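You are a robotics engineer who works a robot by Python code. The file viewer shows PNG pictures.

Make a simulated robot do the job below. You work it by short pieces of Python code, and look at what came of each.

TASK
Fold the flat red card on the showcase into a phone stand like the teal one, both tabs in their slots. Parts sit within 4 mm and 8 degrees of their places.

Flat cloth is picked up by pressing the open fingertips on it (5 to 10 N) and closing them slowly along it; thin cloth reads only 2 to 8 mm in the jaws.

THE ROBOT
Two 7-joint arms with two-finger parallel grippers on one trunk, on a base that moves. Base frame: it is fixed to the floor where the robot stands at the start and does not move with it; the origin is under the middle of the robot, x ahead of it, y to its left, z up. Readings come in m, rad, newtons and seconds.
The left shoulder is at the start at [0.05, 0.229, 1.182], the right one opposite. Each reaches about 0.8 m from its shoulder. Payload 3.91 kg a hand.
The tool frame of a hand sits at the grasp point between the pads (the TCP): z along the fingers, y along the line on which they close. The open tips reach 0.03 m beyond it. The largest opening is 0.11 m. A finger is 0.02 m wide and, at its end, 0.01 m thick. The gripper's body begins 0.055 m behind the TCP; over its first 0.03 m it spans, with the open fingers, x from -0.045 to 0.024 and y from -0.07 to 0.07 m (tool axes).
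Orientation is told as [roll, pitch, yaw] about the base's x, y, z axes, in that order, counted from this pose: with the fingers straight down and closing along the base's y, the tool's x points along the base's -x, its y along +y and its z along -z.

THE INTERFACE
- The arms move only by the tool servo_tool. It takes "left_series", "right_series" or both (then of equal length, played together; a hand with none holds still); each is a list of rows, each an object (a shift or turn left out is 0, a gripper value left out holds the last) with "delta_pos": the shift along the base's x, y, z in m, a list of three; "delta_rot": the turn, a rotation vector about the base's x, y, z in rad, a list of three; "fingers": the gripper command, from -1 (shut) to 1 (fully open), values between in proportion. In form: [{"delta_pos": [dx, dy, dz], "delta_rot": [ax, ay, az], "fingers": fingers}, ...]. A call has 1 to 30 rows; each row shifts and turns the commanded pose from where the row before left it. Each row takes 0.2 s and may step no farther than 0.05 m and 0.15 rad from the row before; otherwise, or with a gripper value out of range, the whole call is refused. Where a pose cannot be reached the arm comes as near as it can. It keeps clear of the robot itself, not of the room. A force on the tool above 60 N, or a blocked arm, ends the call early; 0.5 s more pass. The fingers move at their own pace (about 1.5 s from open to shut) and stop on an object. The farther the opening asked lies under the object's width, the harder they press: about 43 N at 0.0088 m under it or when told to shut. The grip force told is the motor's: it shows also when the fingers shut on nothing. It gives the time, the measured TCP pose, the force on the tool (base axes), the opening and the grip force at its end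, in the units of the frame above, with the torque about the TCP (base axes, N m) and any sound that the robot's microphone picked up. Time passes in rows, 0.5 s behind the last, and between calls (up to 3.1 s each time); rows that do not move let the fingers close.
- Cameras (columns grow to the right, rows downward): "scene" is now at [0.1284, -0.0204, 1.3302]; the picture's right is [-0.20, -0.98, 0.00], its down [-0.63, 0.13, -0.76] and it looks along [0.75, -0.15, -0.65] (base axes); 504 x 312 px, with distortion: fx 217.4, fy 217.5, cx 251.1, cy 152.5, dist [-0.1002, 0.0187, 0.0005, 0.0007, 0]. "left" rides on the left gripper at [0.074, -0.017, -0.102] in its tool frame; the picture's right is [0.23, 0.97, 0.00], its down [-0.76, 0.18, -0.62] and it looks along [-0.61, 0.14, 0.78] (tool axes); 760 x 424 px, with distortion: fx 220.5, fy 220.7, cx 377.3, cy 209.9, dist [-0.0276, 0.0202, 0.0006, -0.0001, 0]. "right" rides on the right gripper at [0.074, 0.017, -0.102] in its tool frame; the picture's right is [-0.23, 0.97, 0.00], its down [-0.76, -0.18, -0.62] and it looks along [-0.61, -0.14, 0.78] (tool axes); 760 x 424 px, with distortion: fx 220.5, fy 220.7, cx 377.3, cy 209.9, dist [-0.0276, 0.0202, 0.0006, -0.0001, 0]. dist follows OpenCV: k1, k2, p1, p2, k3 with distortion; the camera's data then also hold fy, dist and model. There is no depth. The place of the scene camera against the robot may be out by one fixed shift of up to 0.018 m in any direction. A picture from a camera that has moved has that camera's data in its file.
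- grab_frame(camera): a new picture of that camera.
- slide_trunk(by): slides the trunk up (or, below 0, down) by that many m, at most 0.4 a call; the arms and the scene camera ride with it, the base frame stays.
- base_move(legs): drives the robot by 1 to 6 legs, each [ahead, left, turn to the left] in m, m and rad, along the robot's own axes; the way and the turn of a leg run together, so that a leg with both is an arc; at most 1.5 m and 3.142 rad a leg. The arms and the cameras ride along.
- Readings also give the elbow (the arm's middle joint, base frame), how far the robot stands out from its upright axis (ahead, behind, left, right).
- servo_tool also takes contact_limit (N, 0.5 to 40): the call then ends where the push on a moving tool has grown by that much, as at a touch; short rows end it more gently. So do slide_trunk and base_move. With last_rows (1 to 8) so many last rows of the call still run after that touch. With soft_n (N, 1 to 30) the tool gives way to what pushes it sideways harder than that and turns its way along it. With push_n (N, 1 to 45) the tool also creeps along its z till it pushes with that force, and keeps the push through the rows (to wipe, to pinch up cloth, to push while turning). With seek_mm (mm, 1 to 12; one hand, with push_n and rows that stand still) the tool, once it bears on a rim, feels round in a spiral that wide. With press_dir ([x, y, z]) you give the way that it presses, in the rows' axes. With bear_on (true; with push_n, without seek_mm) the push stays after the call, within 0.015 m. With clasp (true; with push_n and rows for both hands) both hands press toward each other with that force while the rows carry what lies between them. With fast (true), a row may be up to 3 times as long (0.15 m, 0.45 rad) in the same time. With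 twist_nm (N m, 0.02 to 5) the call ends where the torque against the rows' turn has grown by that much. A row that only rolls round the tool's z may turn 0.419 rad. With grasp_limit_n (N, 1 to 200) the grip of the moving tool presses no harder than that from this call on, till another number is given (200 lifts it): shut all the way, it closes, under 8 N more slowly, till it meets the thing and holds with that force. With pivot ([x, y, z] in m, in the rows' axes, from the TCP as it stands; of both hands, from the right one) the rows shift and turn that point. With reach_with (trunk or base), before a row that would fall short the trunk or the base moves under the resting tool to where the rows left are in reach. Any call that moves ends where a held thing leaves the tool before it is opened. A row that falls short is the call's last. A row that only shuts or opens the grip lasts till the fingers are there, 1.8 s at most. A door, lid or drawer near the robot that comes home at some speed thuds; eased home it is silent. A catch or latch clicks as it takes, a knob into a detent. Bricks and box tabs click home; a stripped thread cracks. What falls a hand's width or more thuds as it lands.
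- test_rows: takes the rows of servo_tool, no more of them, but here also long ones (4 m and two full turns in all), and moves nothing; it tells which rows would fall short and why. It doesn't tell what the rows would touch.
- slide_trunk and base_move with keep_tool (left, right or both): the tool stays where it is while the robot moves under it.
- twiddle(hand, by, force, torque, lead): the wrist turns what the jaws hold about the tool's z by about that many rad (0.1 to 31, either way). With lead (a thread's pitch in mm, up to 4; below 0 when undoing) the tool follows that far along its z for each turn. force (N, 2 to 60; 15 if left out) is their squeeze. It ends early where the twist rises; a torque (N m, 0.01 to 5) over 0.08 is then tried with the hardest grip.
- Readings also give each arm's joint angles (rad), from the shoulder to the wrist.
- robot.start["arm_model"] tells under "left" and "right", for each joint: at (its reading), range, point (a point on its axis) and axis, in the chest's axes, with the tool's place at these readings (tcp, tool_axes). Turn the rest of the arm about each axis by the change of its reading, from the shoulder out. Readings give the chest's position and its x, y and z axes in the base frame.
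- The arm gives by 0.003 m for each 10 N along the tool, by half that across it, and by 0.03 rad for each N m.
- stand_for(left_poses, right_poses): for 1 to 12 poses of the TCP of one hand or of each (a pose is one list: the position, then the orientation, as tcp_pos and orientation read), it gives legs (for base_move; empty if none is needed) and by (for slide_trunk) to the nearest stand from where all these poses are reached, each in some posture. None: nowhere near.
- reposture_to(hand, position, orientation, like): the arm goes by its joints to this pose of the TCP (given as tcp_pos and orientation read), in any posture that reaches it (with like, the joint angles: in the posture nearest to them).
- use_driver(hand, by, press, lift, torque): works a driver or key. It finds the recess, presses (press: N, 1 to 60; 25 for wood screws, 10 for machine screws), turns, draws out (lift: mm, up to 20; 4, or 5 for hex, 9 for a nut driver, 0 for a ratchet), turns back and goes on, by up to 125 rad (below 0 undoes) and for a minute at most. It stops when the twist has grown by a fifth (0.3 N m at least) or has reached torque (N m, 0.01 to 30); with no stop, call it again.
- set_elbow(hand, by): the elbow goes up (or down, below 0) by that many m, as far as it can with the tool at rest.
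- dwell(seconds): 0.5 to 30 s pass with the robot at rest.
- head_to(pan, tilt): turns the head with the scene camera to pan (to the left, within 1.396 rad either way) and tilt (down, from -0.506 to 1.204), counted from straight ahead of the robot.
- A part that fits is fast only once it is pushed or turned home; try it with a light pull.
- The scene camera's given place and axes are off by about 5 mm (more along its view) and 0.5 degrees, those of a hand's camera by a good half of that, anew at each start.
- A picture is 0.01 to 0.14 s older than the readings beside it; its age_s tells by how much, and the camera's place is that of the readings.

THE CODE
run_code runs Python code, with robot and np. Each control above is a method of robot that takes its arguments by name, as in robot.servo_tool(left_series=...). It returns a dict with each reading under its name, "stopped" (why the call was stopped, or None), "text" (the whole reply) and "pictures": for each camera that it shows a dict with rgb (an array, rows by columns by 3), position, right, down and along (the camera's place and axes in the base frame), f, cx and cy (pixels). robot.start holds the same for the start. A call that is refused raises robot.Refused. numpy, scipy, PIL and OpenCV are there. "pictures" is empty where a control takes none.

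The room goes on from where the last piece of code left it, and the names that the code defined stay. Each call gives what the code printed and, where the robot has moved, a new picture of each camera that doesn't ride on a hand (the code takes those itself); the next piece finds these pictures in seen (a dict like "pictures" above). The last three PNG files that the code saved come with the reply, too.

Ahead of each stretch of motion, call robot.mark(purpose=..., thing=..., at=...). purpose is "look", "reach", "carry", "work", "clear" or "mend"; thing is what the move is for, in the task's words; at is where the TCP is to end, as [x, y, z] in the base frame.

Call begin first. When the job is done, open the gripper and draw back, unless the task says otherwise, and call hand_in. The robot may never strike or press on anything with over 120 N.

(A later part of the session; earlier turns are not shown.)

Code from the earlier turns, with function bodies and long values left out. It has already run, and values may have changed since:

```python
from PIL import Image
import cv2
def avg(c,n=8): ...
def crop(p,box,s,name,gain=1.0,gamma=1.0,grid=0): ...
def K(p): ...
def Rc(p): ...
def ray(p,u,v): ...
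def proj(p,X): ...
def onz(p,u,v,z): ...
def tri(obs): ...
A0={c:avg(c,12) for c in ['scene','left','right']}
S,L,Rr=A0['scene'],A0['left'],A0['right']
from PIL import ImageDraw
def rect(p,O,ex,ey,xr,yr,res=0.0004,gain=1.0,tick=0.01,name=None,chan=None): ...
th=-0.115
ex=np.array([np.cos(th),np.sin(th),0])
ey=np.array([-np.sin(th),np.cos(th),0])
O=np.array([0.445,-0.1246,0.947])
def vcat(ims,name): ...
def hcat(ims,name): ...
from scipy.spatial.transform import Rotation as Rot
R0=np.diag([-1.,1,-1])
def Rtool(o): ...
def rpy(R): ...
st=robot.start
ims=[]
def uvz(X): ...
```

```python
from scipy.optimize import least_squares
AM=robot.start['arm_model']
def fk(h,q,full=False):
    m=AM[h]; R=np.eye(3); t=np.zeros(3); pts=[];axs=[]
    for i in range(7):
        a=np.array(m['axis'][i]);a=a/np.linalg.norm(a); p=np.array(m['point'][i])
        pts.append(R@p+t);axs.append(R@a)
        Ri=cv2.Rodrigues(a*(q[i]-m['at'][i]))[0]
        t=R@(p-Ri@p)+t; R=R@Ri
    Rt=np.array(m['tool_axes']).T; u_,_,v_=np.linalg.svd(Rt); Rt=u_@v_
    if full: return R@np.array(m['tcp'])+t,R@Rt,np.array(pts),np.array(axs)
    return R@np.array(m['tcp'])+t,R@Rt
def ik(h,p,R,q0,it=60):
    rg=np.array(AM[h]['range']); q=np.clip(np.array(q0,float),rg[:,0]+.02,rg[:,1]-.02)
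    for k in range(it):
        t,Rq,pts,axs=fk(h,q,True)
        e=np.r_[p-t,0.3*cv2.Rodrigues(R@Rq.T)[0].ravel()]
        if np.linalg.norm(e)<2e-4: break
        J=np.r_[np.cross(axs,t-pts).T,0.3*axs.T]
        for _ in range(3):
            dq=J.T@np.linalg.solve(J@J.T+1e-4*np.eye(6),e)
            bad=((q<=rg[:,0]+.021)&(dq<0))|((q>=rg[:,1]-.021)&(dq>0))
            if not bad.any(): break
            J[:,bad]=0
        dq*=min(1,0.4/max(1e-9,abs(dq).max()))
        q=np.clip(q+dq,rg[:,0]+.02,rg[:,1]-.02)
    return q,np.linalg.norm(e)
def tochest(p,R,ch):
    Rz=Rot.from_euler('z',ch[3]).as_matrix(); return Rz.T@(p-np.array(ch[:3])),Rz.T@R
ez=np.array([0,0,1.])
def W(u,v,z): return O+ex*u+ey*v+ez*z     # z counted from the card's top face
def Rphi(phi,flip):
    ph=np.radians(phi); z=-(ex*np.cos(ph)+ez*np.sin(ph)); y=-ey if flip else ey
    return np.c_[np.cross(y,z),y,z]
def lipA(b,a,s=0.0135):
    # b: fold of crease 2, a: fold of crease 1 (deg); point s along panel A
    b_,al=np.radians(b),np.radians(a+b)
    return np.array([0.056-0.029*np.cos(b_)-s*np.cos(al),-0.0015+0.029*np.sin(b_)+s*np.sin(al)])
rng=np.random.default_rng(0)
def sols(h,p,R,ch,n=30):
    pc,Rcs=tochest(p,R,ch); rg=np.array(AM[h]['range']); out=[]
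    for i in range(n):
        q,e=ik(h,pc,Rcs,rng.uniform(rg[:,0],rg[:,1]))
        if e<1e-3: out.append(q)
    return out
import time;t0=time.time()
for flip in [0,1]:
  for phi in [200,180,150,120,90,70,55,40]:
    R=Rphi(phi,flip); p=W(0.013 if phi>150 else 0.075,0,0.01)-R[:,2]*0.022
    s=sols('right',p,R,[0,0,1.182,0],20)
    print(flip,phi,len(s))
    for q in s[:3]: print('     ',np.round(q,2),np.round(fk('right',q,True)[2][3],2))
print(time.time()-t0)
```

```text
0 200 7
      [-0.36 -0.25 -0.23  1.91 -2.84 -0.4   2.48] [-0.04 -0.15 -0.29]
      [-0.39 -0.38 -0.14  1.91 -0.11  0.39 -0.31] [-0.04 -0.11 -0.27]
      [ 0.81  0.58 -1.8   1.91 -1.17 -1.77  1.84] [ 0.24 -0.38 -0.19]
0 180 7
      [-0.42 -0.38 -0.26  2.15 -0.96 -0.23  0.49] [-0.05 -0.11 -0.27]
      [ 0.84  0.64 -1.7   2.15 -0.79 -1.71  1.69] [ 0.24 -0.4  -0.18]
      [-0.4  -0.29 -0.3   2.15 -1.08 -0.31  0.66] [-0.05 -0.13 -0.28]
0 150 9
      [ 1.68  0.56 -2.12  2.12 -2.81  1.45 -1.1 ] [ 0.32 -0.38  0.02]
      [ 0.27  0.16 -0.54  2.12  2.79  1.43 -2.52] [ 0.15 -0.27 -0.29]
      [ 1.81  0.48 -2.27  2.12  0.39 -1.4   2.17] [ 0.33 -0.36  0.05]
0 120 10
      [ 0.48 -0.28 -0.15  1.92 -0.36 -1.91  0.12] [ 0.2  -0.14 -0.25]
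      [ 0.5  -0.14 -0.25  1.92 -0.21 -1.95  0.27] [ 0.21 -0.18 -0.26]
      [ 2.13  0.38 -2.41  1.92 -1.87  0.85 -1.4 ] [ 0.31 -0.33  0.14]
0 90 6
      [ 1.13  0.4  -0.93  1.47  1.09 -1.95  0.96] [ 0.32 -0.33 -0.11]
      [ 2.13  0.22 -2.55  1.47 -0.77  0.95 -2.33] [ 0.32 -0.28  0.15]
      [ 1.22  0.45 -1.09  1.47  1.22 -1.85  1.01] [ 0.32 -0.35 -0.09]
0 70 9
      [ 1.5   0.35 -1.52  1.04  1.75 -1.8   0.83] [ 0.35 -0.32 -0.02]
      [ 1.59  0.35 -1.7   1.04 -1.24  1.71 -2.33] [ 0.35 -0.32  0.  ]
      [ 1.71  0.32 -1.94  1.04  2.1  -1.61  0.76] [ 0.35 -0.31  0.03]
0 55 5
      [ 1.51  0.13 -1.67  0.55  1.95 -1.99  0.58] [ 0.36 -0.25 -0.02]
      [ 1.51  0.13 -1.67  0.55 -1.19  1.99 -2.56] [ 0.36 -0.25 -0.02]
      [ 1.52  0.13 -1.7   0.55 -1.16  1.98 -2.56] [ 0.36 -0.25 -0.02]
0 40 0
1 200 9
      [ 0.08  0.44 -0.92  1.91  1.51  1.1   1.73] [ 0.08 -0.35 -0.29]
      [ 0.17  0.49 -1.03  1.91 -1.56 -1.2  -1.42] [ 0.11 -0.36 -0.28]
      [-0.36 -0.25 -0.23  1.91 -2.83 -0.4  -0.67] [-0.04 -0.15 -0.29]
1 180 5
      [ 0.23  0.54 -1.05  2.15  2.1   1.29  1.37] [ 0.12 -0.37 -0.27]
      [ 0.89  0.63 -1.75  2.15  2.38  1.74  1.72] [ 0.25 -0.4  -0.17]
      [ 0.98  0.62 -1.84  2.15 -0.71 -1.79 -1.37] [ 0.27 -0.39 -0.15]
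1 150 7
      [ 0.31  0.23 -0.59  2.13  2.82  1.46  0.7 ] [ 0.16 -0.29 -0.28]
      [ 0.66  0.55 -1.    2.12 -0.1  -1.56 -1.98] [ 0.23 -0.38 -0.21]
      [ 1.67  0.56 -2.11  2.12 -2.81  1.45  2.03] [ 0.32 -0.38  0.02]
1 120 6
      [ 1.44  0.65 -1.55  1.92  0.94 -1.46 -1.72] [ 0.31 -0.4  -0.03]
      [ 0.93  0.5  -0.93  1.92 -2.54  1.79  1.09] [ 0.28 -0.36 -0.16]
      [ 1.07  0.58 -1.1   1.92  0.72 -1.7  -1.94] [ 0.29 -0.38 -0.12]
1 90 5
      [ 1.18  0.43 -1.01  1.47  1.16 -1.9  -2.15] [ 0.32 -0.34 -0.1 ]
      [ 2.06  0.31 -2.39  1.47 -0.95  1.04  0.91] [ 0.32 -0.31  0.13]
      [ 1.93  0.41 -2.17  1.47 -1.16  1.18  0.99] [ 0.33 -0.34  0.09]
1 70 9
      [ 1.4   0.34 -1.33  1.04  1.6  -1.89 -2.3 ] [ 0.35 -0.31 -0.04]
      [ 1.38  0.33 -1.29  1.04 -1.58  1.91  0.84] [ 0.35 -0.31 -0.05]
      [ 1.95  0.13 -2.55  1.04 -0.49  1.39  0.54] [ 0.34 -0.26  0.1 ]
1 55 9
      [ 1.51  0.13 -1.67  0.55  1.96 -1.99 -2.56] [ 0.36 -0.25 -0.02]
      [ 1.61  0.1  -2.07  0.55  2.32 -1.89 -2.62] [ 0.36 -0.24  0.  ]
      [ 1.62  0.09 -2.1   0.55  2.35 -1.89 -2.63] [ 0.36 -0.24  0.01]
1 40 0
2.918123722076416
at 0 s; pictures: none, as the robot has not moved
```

```python
def pose(p,R): return [float(x) for x in np.r_[p,rpy(R)]]
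Rv=Rphi(90,0)
def Rhold(t,yaw=0):
    t=np.radians(t); z=-ey*np.sin(t)-ez*np.cos(t); x=-ey*np.cos(t)+ez*np.sin(t)
    return Rot.from_euler('z',yaw,degrees=True).as_matrix()@np.c_[x,np.cross(z,x),z]
Rh=Rhold(57)
ph=W(0.146,0.03,0)-Rh@np.array([-0.01,0,0.03])
for umax in [0.2,0.26,0.3,0.33,0.36]:
    rp=[pose(W(0,0,0.027),Rv),pose(W(umax,0,0.027),Rv),pose(W(umax-0.06,0,0.10),Rv)]
    r=robot.stand_for(left_poses=[pose(ph,Rh)],right_poses=rp)
    print(umax,r['text'])
for umax in [0.3,0.33,0.36]:
    r=robot.stand_for(right_poses=[pose(W(umax,0,0.027),Rv)]); print(umax,r['text'])
p0=np.array(st['right_tcp_pos'])
print(robot.test_rows(right_series=[dict(delta_pos=list(W(0,0,0.027)-p0),delta_rot=[0,0,th])]+[dict(delta_pos=list(ex*0.03))]*9)['text'])
p0=np.array(st['left_tcp_pos'])
print(robot.test_rows(left_series=[dict(delta_pos=list(ph-p0),delta_rot=list(Rot.from_matrix(Rh@R0.T).as_rotvec()))])['text'])
```

```text
0.2 legs: [[0.15, 0.0, 0.0]]
by: 0.0
0.26 legs: [[0.15, 0.0, 0.0]]
by: 0.0
0.3 legs: [[0.15, -0.075, 0.0], [0.0, 0.0, 0.262]]
by: -0.1
0.33 legs: [[0.15, -0.075, 0.0], [0.0, 0.0, 0.262]]
by: 0.0
0.36 legs: [[0.15, -0.075, 0.0], [0.0, 0.0, 0.262]]
by: 0.0
0.3 legs: [[0.15, 0.0, 0.0], [0.0, 0.0, 0.262]]
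by: 0.0
0.33 legs: [[0.15, 0.0, 0.0], [0.0, 0.0, 0.524]]
by: 0.0
0.36 legs: [[0.15, 0.0, 0.0], [0.0, 0.0, 0.524]]
by: 0.0
right hand would fall short: row 1, 2, 3, 4, 5, 6, 7, 8, 9, 10 (row 1: joint 1, 2 at its end (1 is at the shoulder); short by 0.025 m and 0.0 rad; no clear posture reaches the last pose from here; it does with the base 0.1 m ahead and 0.0 to the left; with reach_with the robot looks for a place from which the rows are in reach)
every row is in reach
at 0 s; pictures: scene
```

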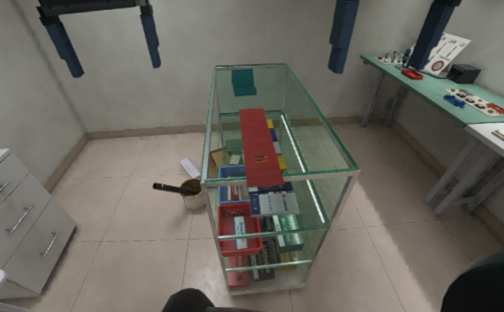

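```python
for umax in [0.38,0.40,0.42,0.45,0.5]:
    rp=[pose(W(0,0,0.027),Rv),pose(W(umax,0,0.027),Rv)]
    r=robot.stand_for(left_poses=[pose(ph,Rh)],right_poses=rp)
    print(umax,r['text'].replace('\n',' '))
for ch in [[0.15,0,1.182,0],[0.15,0.05,1.182,0],[0.15,0.05,1.182,0.15],[0.17,0.08,1.182,th],[0.15,0.05,1.182,0.26]]:
    print(ch)
    q=np.array([2.0,0.45,-2.2,1.8,-1.3,1.0,-1.9])
    for u,z in [(0,0),(0.03,0.055),(0.088,0),(0.2,0.03),(0.36,0),(0.25,0.14),(0.1,0)]:
        q,e=ik('right',*tochest(W(u,0,z+0.027),Rv,ch),q); print('  ',u,z,np.round(q,2),round(e,4),np.round(fk('right',q,True)[2][3],2))
    q,e=ik('left',*tochest(ph,Rh,ch),st['left_joint angles']); print('   L',np.round(q,2),round(e,4),np.round(fk('left',q,True)[2][3],2))
```

```text
0.38 legs: [[0.15, -0.075, 0.0], [0.0, 0.0, 0.262]] by: 0.0
0.4 legs: [[0.15, -0.15, 0.0], [0.0, 0.0, 0.524]] by: -0.1
0.42 legs: [[0.15, -0.15, 0.0], [0.0, 0.0, 0.524]] by: -0.1
0.45 legs: None by: None
0.5 legs: None by: None
[0.15, 0, 1.182, 0]
   0 0 [ 2.19  0.54 -2.27  2.37 -1.41  0.97 -1.43] 0.0001 [ 0.28 -0.37  0.15]
   0.03 0.055 [ 2.29  0.6  -2.2   2.27 -1.19  1.1  -1.64] 0.0 [ 0.26 -0.39  0.17]
   0.088 0 [ 2.13  0.55 -2.28  2.07 -1.3   1.03 -1.75] 0.0 [ 0.29 -0.38  0.13]
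   0.2 0.03 [ 2.05  0.48 -2.22  1.61 -1.13  1.17 -2.12] 0.0 [ 0.31 -0.36  0.12]
   0.36 0 [ 1.65  0.06 -2.14  0.4  -1.02  1.43 -2.75] 0.0001 [ 0.36 -0.23  0.01]
   0.25 0.14 [ 2.13  0.4  -2.12  1.28 -0.99  1.45 -2.33] 0.0001 [ 0.3  -0.33  0.15]
   0.1 0 [ 2.13  0.53 -2.3   2.03 -1.27  1.01 -1.8 ] 0.0 [ 0.29 -0.37  0.14]
   L [ 1.31  0.41 -1.57  1.58 -1.1   0.67 -0.88] 0.0 [ 0.33  0.33 -0.07]
[0.15, 0.05, 1.182, 0]
   0 0 [ 2.24  0.74 -2.37  2.43 -1.45  1.02 -1.57] 0.0001 [ 0.25 -0.43  0.14]
   0.03 0.055 [ 2.36  0.77 -2.3   2.31 -1.22  1.14 -1.77] 0.0 [ 0.22 -0.43  0.16]
   0.088 0 [ 2.18  0.7  -2.36  2.11 -1.33  1.04 -1.86] 0.0 [ 0.26 -0.42  0.13]
   0.2 0.03 [ 2.09  0.59 -2.28  1.64 -1.14  1.17 -2.21] 0.0 [ 0.29 -0.39  0.12]
   0.36 0 [ 1.67  0.17 -2.17  0.46 -1.    1.41 -2.81] 0.0001 [ 0.36 -0.26  0.02]
   0.25 0.14 [ 2.17  0.49 -2.18  1.31 -0.99  1.45 -2.41] 0.0 [ 0.29 -0.36  0.15]
   0.1 0 [ 2.18  0.67 -2.38  2.06 -1.3   1.03 -1.91] 0.0 [ 0.26 -0.41  0.13]
   L [ 1.33  0.26 -1.59  1.48 -1.13  0.64 -0.83] 0.0 [ 0.35  0.29 -0.07]
[0.15, 0.05, 1.182, 0.15]
   0 0 [ 2.35  0.91 -2.52  2.49 -1.48  1.06 -1.54] 0.0133 [ 0.2  -0.47  0.13]
   0.03 0.055 [ 2.52  0.97 -2.46  2.44 -1.27  1.19 -1.69] 0.0001 [ 0.17 -0.48  0.14]
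   0.088 0 [ 2.31  0.9  -2.51  2.24 -1.4   1.06 -1.79] 0.0 [ 0.21 -0.46  0.12]
   0.2 0.03 [ 2.23  0.79 -2.43  1.8  -1.18  1.15 -2.15] 0.0 [ 0.24 -0.44  0.13]
   0.36 0 [ 1.82  0.48 -2.3   0.88 -0.99  1.28 -2.65] 0.0 [ 0.33 -0.36  0.06]
   0.25 0.14 [ 2.31  0.7  -2.33  1.49 -1.    1.42 -2.35] 0.0 [ 0.24 -0.42  0.16]
   0.1 0 [ 2.33  0.86 -2.55  2.2  -1.36  1.03 -1.83] 0.0 [ 0.21 -0.46  0.13]
   L [ 1.31  0.05 -1.57  1.3  -1.06  0.74 -0.95] 0.0 [ 0.35  0.22 -0.08]
[0.17, 0.08, 1.182, -0.115]
   0 0 [ 2.23  0.73 -2.36  2.42 -1.45  1.02 -1.68] 0.0 [ 0.25 -0.43  0.14]
   0.03 0.055 [ 2.34  0.75 -2.28  2.3  -1.22  1.14 -1.87] 0.0 [ 0.23 -0.43  0.16]
   0.088 0 [ 2.15  0.66 -2.33  2.09 -1.32  1.05 -1.95] 0.0 [ 0.27 -0.41  0.13]
   0.2 0.03 [ 2.06  0.53 -2.24  1.62 -1.13  1.18 -2.29] 0.0 [ 0.3  -0.37  0.12]
   0.36 0 [ 1.62  0.02 -2.15  0.29 -1.01  1.46 -2.92] 0.0001 [ 0.36 -0.22  0.  ]
   0.25 0.14 [ 2.14  0.43 -2.14  1.27 -0.99  1.46 -2.48] 0.0 [ 0.3  -0.34  0.15]
   0.1 0 [ 2.16  0.64 -2.34  2.05 -1.29  1.03 -1.99] 0.0 [ 0.27 -0.4   0.13]
   L [ 1.38  0.35 -1.66  1.62 -1.26  0.5  -0.6 ] 0.0 [ 0.34  0.32 -0.06]
[0.15, 0.05, 1.182, 0.26]
   0 0 [ 2.37  1.1  -2.55  2.49 -1.49  1.19 -1.57] 0.0345 [ 0.17 -0.5   0.1 ]
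   0.03 0.055 [ 2.59  1.18 -2.5   2.49 -1.31  1.35 -1.66] 0.0082 [ 0.13 -0.51  0.1 ]
   0.088 0 [ 2.37  1.14 -2.54  2.33 -1.5   1.2  -1.74] 0.0 [ 0.16 -0.51  0.09]
   0.2 0.03 [ 2.3   1.   -2.47  1.9  -1.28  1.22 -2.08] 0.0 [ 0.19 -0.48  0.11]
   0.36 0 [ 1.91  0.68 -2.34  1.07 -1.05  1.24 -2.58] 0.0 [ 0.29 -0.41  0.07]
   0.25 0.14 [ 2.41  0.88 -2.39  1.6  -1.08  1.46 -2.28] 0.0 [ 0.2  -0.46  0.14]
   0.1 0 [ 2.36  1.13 -2.54  2.29 -1.48  1.19 -1.78] 0.0 [ 0.16 -0.5   0.09]
   L [ 1.3  -0.11 -1.56  1.16 -1.02  0.81 -1.04] 0.0 [ 0.35  0.18 -0.08]
at 0 s; pictures: scene
```

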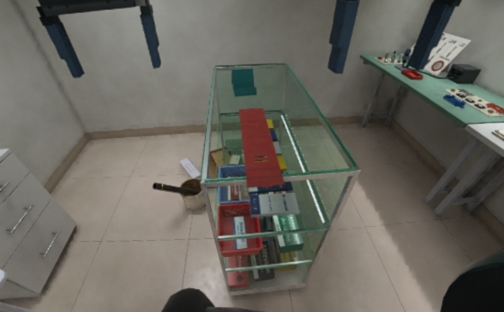

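```python
ST=dict(robot.start); LOG=[]
def upd(r,show=True):
    for k,v in r.items():
        if k!='pictures': ST[k]=v
    if show: print(r['text'])
    return r
def cur(h): return np.array(ST[h+'_tcp_pos'],float),Rtool(ST[h+'_orientation'])
def rows_from(p0,R0_,poses,fingers=None):
    rows=[]
    for p,R in poses:
        row=dict(delta_pos=[float(x) for x in p-p0],delta_rot=[float(x) for x in Rot.from_matrix(R@R0_.T).as_rotvec()])
        if fingers is not None: row['fingers']=float(fingers)
        rows.append(row); p0,R0_=p,R
    return rows
def ease(n):
    t=np.arange(1,n+1)/n; return 0.35*t+0.65*(3*t*t-2*t**3)
def line(h,p,R,n,fingers=None,bow=None):
    p0,Ra=cur(h); rv=Rot.from_matrix(R@Ra.T).as_rotvec()
    bow=np.zeros(3) if bow is None else np.array(bow)
    return rows_from(p0,Ra,[(p0+(p-p0)*s+bow*4*s*(1-s),Rot.from_rotvec(rv*s).as_matrix()@Ra) for s in ease(n)],fingers)
def snap(tag,cams=('scene','left','right'),n=6):
    d={c:avg(c,n) for c in cams}; d['L']=cur('left'); d['R']=cur('right'); d['gap']=(ST['left_finger_gap'],ST['right_finger_gap']); SN[tag]=d; return d
SN={}; SN['0']=dict(A0,L=cur('left'),R=cur('right'),gap=(0.11,0.11))
Rh=Rhold(60)
ph=W(0.142,0.031,0)-Rh@np.array([-0.01,0,0.03])
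rows=line('left',ph+ez*0.04,Rh,17,fingers=-1)
print(robot.test_rows(left_series=rows)['text'])
robot.mark(purpose='reach',thing='red card',at=list(ph+ez*0.04))
upd(robot.servo_tool(left_series=rows))
pr=W(0.004,0,0.03+0.06)
q,e=ik('right',*tochest(pr,Rv,list(ST['chest position'])+[0]),[2.0,0.5,-2.1,1.7,2.0,-1.2,1.1]); print(q,e)
robot.mark(purpose='reach',thing='red card',at=list(pr))
try: upd(robot.reposture_to(hand='right',position=[float(x) for x in pr],orientation=[float(x) for x in rpy(Rv)],like=[float(x) for x in q]))
except robot.Refused as e: print('refused',e)
d=snap('1')
crop(d['left'],(0,0,760,424),2,'a.png',grid=50);crop(d['right'],(0,0,760,424),2,'b.png',grid=50);crop(d['scene'],(0,0,504,312),3,'c.png',gain=1.5,grid=20)
```

```text
every row is in reach
time: 3.9
left_tcp_pos: [0.5907, -0.0889, 1.0112]
left_orientation: [0.008, 1.047, 1.463]
left_ft_force: [0.1, -0.2, -0.6]
left_torque: [0.02, 0.0, -0.01]
left_finger_gap: 0.0
left_finger_force: 31.1
left_joint angles: [1.395, 0.08, -1.461, 0.71, -0.742, 1.094, -1.36]
left_elbow: [0.3549, 0.2347, 1.1284]
right_tcp_pos: [0.3472, -0.2329, 1.2727]
right_orientation: [0.0, -0.002, -0.001]
right_ft_force: [0.3, 0.3, 0.8]
right_torque: [-0.01, 0.0, 0.02]
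right_finger_gap: 0.11
right_finger_force: 0.1
right_joint angles: [-0.288, 2.382, 0.869, 1.808, 2.435, -1.719, 0.789]
right_elbow: [0.1274, -0.4325, 1.4036]
left joints allow a turn about the tool's z of: [1.745, -4.712]
trunk travel left (down, up): [-0.402, 0.101]
robot x, y, heading: [0.0002, 0.0005, 0.002]
stands out: [0.658, 0.295, 0.3, 0.506]
chest position: [0.0006, 0.0005, 1.1822]
chest axes: [[1.0, 0.0, 0.0], [0.0, 1.0, 0.0001], [0.0, -0.0001, 1.0]]
head pan, tilt: [-0.202, 0.705]
[ 2.102   0.5222 -2.1108  1.7849  1.9838 -1.2507  1.1845] 2.040156989663382e-05
refused it found no way there; nothing moved
at 4 s; pictures: scene, a.png, b.png, c.png
```

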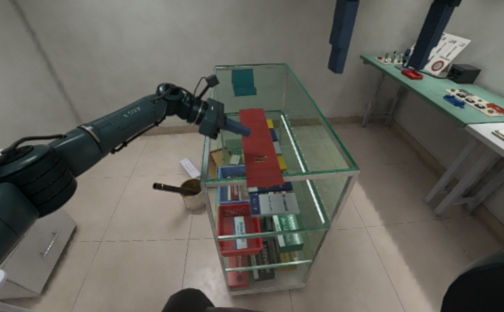

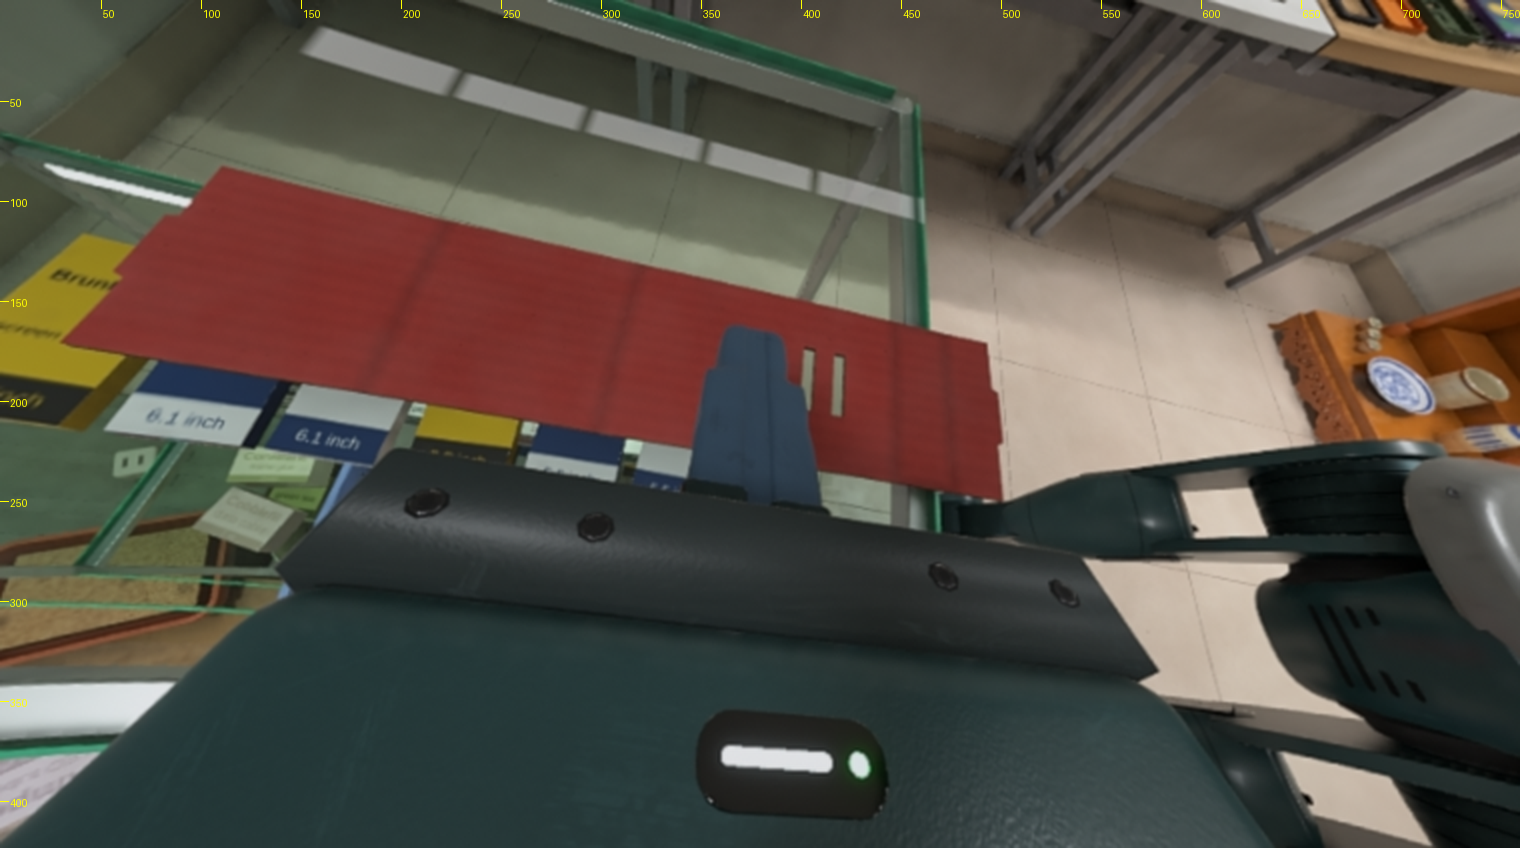

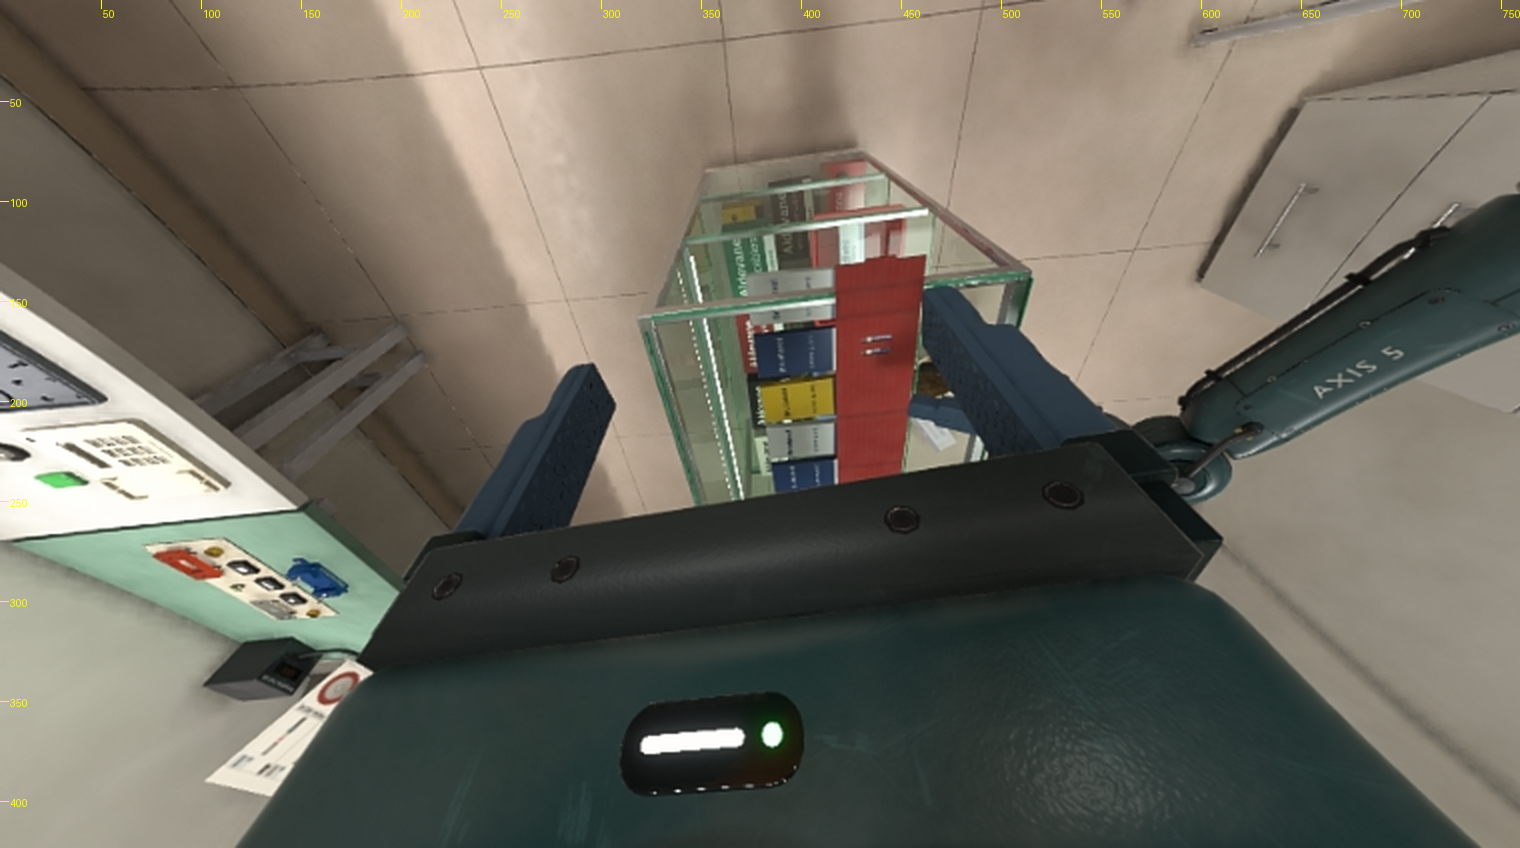

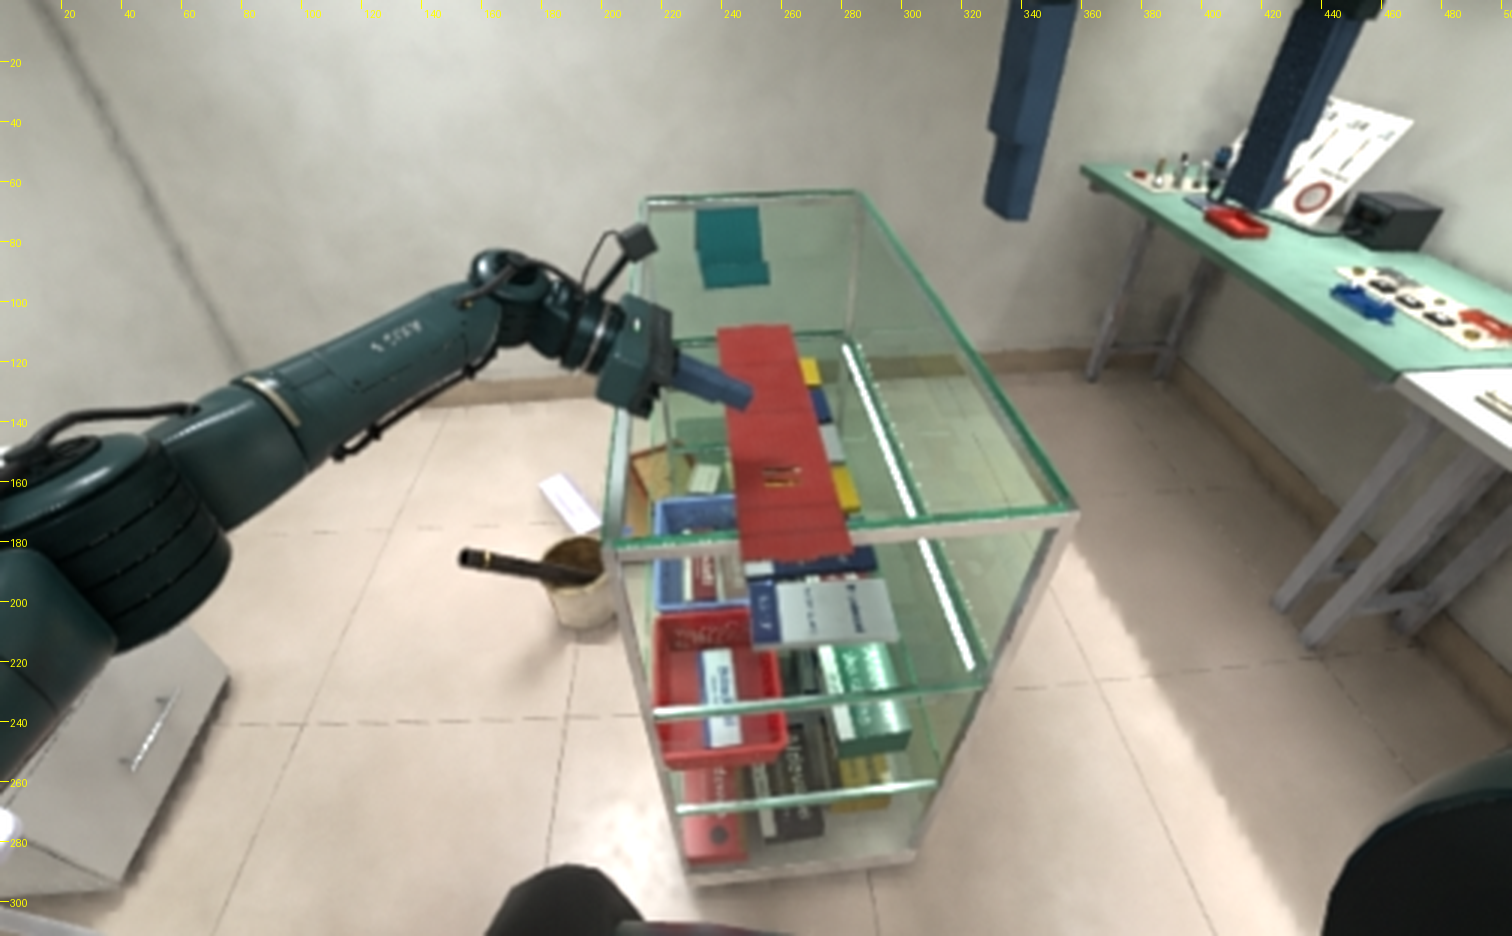

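```python
L1=avg('left',16); SN['1']['left']=L1
crop(L1,(390,155,510,260),11,'a.png',gain=1.6,grid=10)
crop(L1,(20,70,140,185),10,'b.png',gain=1.8,grid=10)
rect(L1,O,ex,ey,(-0.02,0.39),(-0.06,0.06),res=0.00025,gain=1.7,name='c.png')
```

```text
at 4 s; pictures: a.png, b.png, c.png
```

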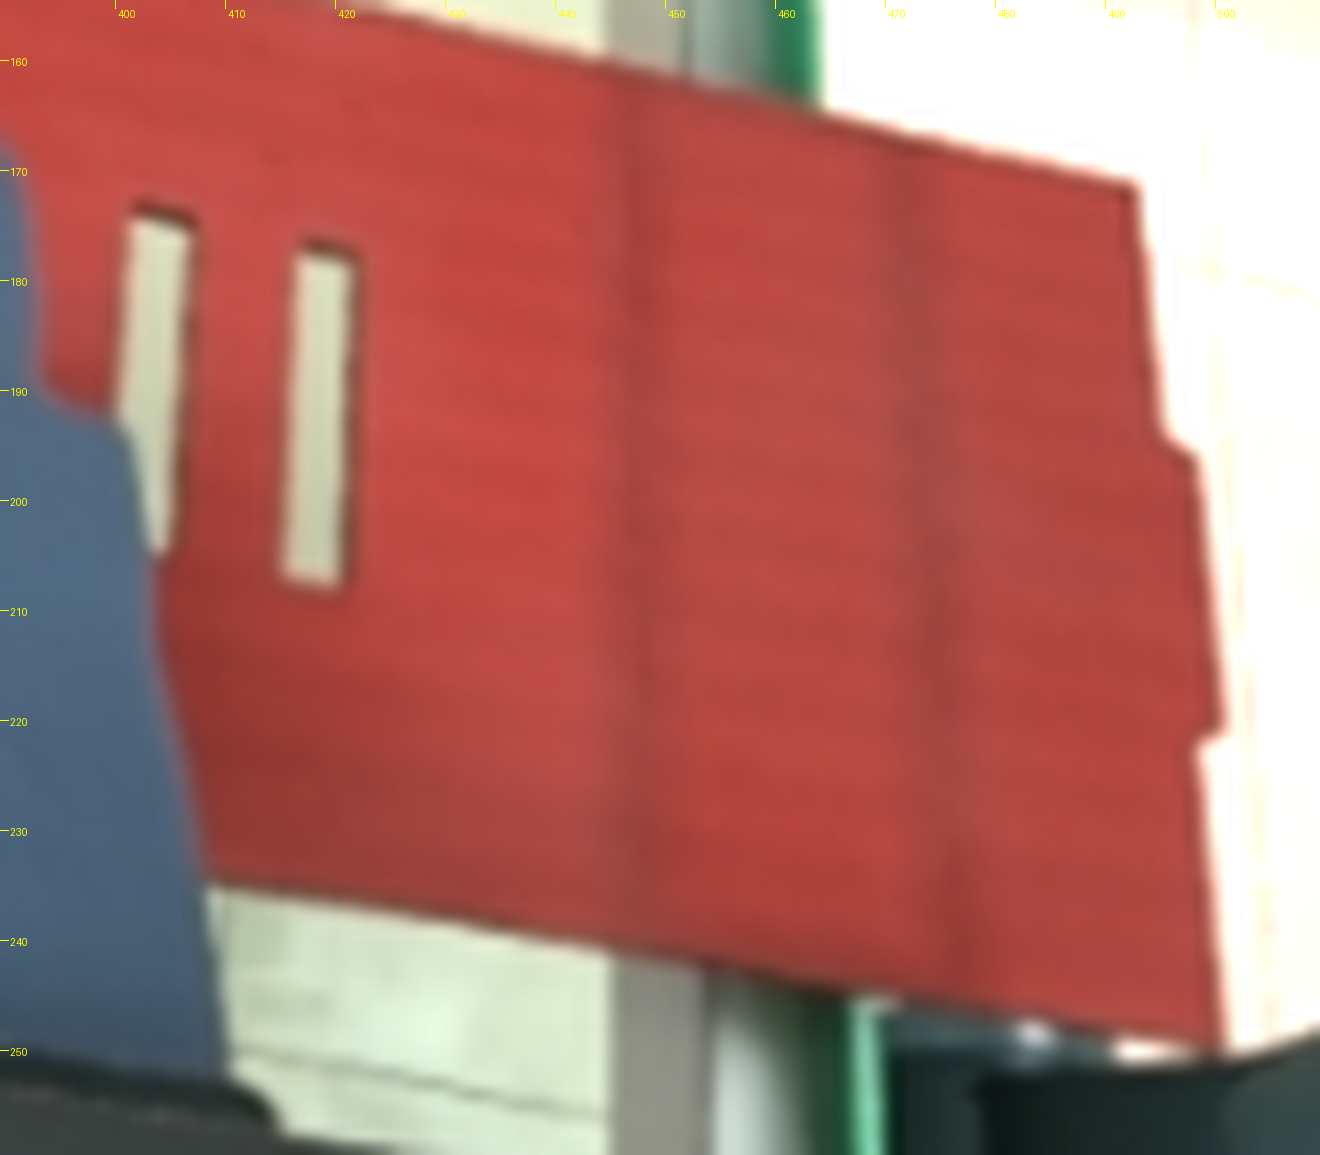

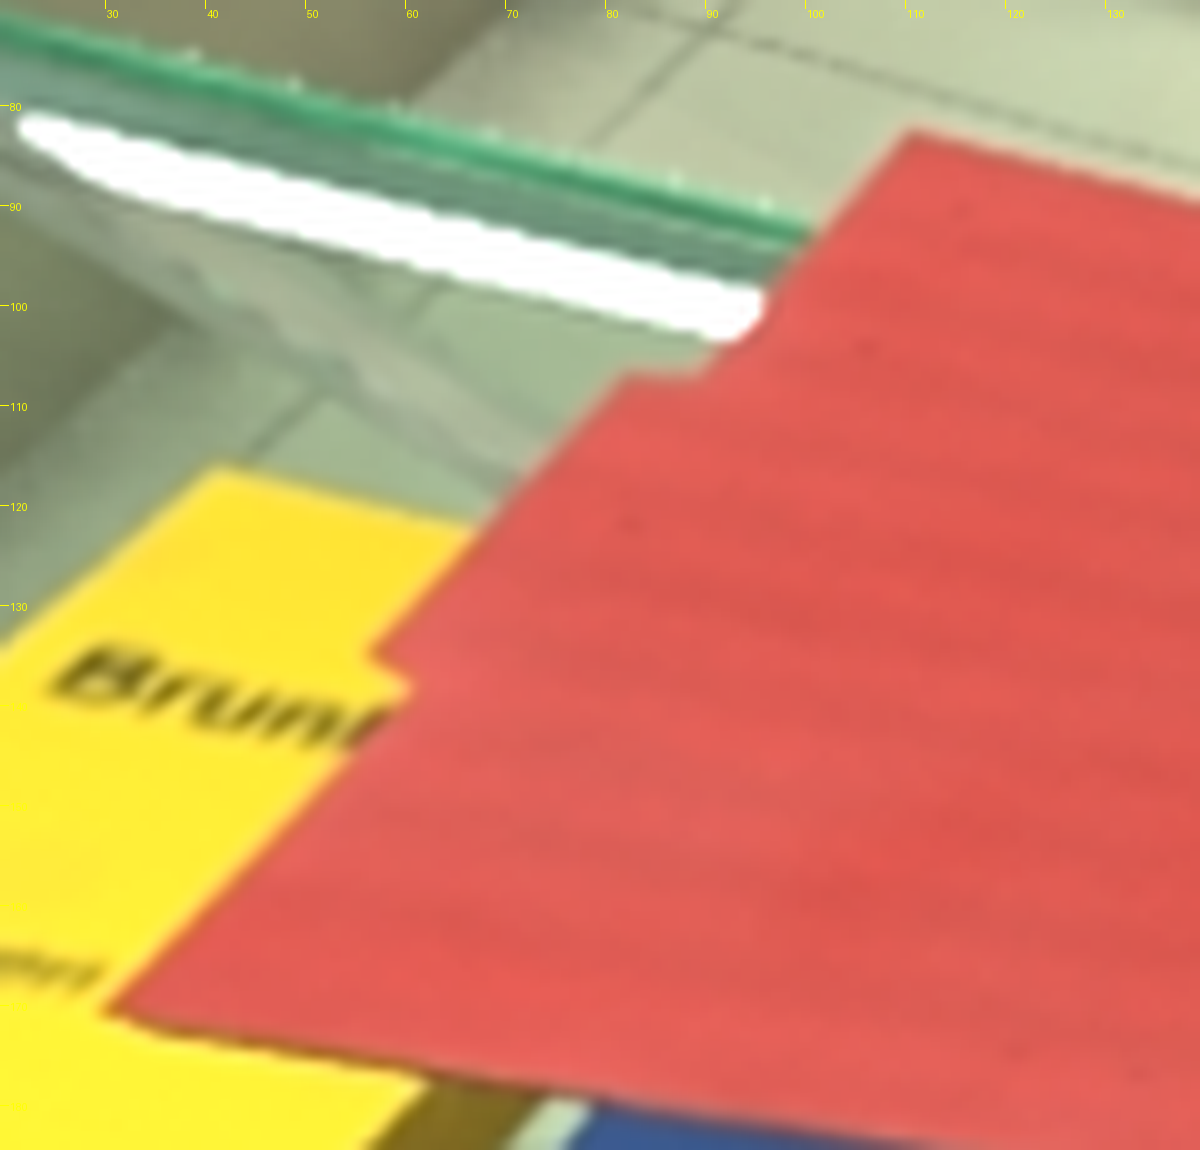

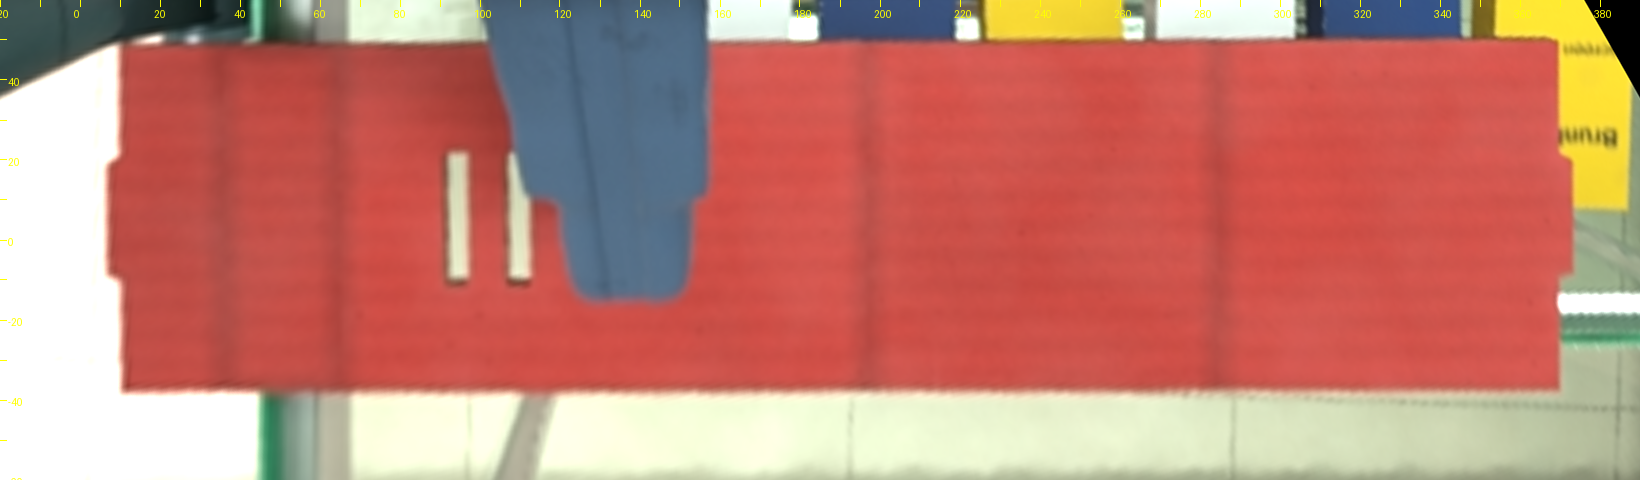

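```python
q0=np.array(ST['right_joint angles']); ch=list(ST['chest position'])+[0]
def simq(q1):
    a=fk('right',q0)[0];b=fk('right',q1)[0]
    for s in np.linspace(0,1,9):
        t,R,pts,_=fk('right',q0+(q1-q0)*s,True)
        k=np.clip((t-a)@(b-a)/((b-a)@(b-a)),0,1)
        print(round(s,2),np.round(t+ch[:3],3),np.round(R[:,2],2),'dev',round(np.linalg.norm(a+k*(b-a)-t),3),'elb',np.round(pts[3]+ch[:3],2))
simq(q)
q2_,e=ik('right',*tochest(W(0.0,-0.03,0.16),Rv,ch),[2.3,0.8,-2.1,1.7,2.0,-1.2,1.1]); print(q2_,e); simq(q2_)
for z in [0.05,0.1,0.15,0.2]: print(z,uvz(onz(L1,472,258,z)),onz(L1,472,258,z),onz(L1,560,345,z))
```

```text
0.0 [ 0.347 -0.231  1.274] [-0.  0. -1.] dev 0.0 elb [ 0.13 -0.43  1.4 ]
0.12 [ 0.348 -0.331  1.268] [ 0.11  0.17 -0.98] dev 0.1 elb [ 0.07 -0.48  1.36]
0.25 [ 0.348 -0.391  1.224] [ 0.19  0.36 -0.91] dev 0.167 elb [ 0.04 -0.52  1.29]
0.38 [ 0.367 -0.394  1.164] [ 0.2   0.54 -0.82] dev 0.193 elb [ 0.05 -0.54  1.22]
0.5 [ 0.401 -0.34   1.114] [ 0.12  0.67 -0.74] dev 0.166 elb [ 0.1  -0.53  1.17]
0.62 [ 0.427 -0.253  1.085] [-0.01  0.69 -0.72] dev 0.099 elb [ 0.17 -0.51  1.15]
0.75 [ 0.435 -0.167  1.067] [-0.13  0.58 -0.8 ] dev 0.027 elb [ 0.24 -0.48  1.17]
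0.88 [ 0.434 -0.118  1.048] [-0.13  0.34 -0.93] dev 0.016 elb [ 0.28 -0.43  1.23]
1.0 [ 0.449 -0.125  1.037] [ 0.  0. -1.] dev 0.0 elb [ 0.29 -0.37  1.31]
[ 2.2623  0.6043 -2.1024  1.7842  2.1005 -1.3822  1.0911] 1.1307785820474096e-06
0.0 [ 0.347 -0.231  1.274] [-0.  0. -1.] dev 0.0 elb [ 0.13 -0.43  1.4 ]
0.12 [ 0.342 -0.329  1.274] [ 0.11  0.17 -0.98] dev 0.098 elb [ 0.06 -0.48  1.36]
0.25 [ 0.337 -0.389  1.239] [ 0.19  0.36 -0.91] dev 0.161 elb [ 0.03 -0.52  1.3 ]
0.38 [ 0.353 -0.395  1.188] [ 0.2   0.55 -0.81] dev 0.184 elb [ 0.04 -0.54  1.23]
0.5 [ 0.385 -0.348  1.147] [ 0.12  0.67 -0.73] dev 0.159 elb [ 0.09 -0.54  1.18]
0.62 [ 0.413 -0.271  1.127] [-0.01  0.69 -0.72] dev 0.098 elb [ 0.16 -0.52  1.16]
0.75 [ 0.425 -0.193  1.117] [-0.12  0.58 -0.81] dev 0.031 elb [ 0.22 -0.49  1.2 ]
0.88 [ 0.428 -0.147  1.107] [-0.12  0.34 -0.93] dev 0.015 elb [ 0.26 -0.44  1.26]
1.0 [ 0.442 -0.154  1.107] [ 0.  0. -1.] dev 0.0 elb [ 0.26 -0.39  1.34]
0.05 [-0.5573 -0.1607 -0.897 ] [-0.1271 -0.2203  0.05  ] [-0.5557  0.2025  0.05  ]
0.1 [-0.524  -0.1484 -0.847 ] [-0.0926 -0.2119  0.1   ] [-0.5012  0.1913  0.1   ]
0.15 [-0.4907 -0.136  -0.797 ] [-0.0581 -0.2034  0.15  ] [-0.4468  0.1801  0.15  ]
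0.2 [-0.4574 -0.1237 -0.747 ] [-0.0235 -0.195   0.2   ] [-0.3923  0.1689  0.2   ]
at 4 s; pictures: none, as the robot has not moved
```

```python
def maxdev(q1):
    a=fk('right',q0)[0];b=fk('right',q1)[0];m=0
    for s in np.linspace(0,1,17):
        t,R=fk('right',q0+(q1-q0)*s); k=np.clip((t-a)@(b-a)/((b-a)@(b-a)),0,1); m=max(m,np.linalg.norm(a+k*(b-a)-t))
    return m
C=[]
for (u,v,z) in [(0.0,-0.03,0.14),(0.0,-0.05,0.16),(0.0,-0.08,0.2)]:
    for seed in [[1.7,0.7,-1.6,1.8,1.9,-1.5,1.2],[2.0,0.7,-1.9,1.8,2.0,-1.4,1.1],[2.3,0.7,-2.2,1.8,2.1,-1.3,1.1]]:
        q,e=ik('right',*tochest(W(u,v,z),Rv,ch),seed); C.append(((u,v,z),q,maxdev(q))); print(C[-1])
for (u,v,z),q,m in C:
    if m>0.18 or abs(q[5])>1.7: continue
    pr=W(u,v,z); robot.mark(purpose='reach',thing='red card',at=list(pr))
    try:
        upd(robot.reposture_to(hand='right',position=[float(x) for x in pr],orientation=[float(x) for x in rpy(Rv)],like=[float(x) for x in q])); print((u,v,z)); break
    except robot.Refused as e: print('refused',(u,v,z),e)
d=snap('2',n=10)
crop(d['right'],(0,0,760,424),2,'b.png',grid=50)
```

```text
((0.0, -0.03, 0.14), array([ 1.848 ,  0.7015, -1.6209,  1.807 ,  1.8069, -1.6466,  1.2242]), np.float64(0.20485772920458742))
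((0.0, -0.03, 0.14), array([ 2.0786,  0.6654, -1.9168,  1.8068,  1.9505, -1.4676,  1.1673]), np.float64(0.19349263394345462))
((0.0, -0.03, 0.14), array([ 2.2705,  0.5853, -2.1731,  1.8068,  2.1022, -1.3058,  1.0867]), np.float64(0.18270253043957504))
((0.0, -0.05, 0.16), array([ 1.8815,  0.7516, -1.6011,  1.808 ,  1.8351, -1.6936,  1.1843]), np.float64(0.20247951080488305))
((0.0, -0.05, 0.16), array([ 2.1173,  0.719 , -1.9055,  1.8076,  1.9721, -1.5204,  1.1244]), np.float64(0.1923537557383386))
((0.0, -0.05, 0.16), array([ 2.3151,  0.641 , -2.1718,  1.8075,  2.1175, -1.3624,  1.0426]), np.float64(0.18238433568954357))
((0.0, -0.08, 0.2), array([ 1.9473,  0.8109, -1.5636,  1.7765,  1.8872, -1.7883,  1.1164]), np.float64(0.20079483286164768))
((0.0, -0.08, 0.2), array([ 2.1888,  0.7854, -1.8811,  1.7772,  2.0159, -1.6253,  1.051 ]), np.float64(0.19231924924963978))
((0.0, -0.08, 0.2), array([ 2.3937,  0.7121, -2.1621,  1.7765,  2.1526, -1.4755,  0.9662]), np.float64(0.1837008942375478))
at 4 s; pictures: b.png
```

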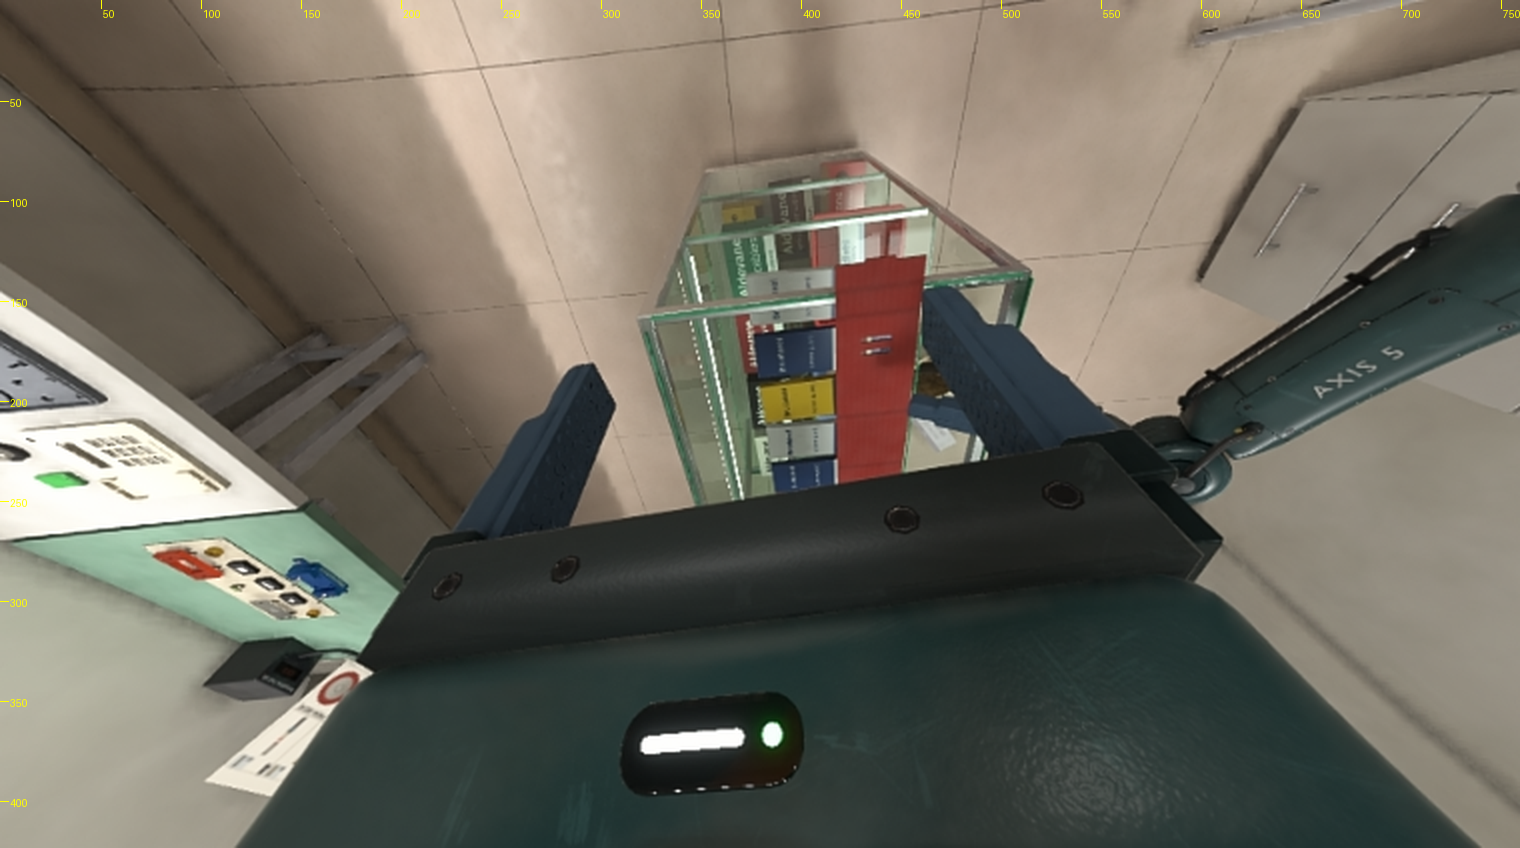

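```python
for (u,v,z),q,m in [C[2],C[5],C[8]]:
    pr=W(u,v,z); robot.mark(purpose='reach',thing='red card',at=list(pr))
    try:
        upd(robot.reposture_to(hand='right',position=[float(x) for x in pr],orientation=[float(x) for x in rpy(Rv)],like=[float(x) for x in q])); print((u,v,z)); break
    except robot.Refused as e: print('refused',(u,v,z),e)
d=snap('2',n=10)
crop(d['right'],(0,0,760,424),1.5,'b.png',grid=50)
```

```text
refused (0.0, -0.03, 0.14) it found no way there; nothing moved
refused (0.0, -0.05, 0.16) it found no way there; nothing moved
refused (0.0, -0.08, 0.2) it found no way there; nothing moved
at 4 s; pictures: scene, b.png
```

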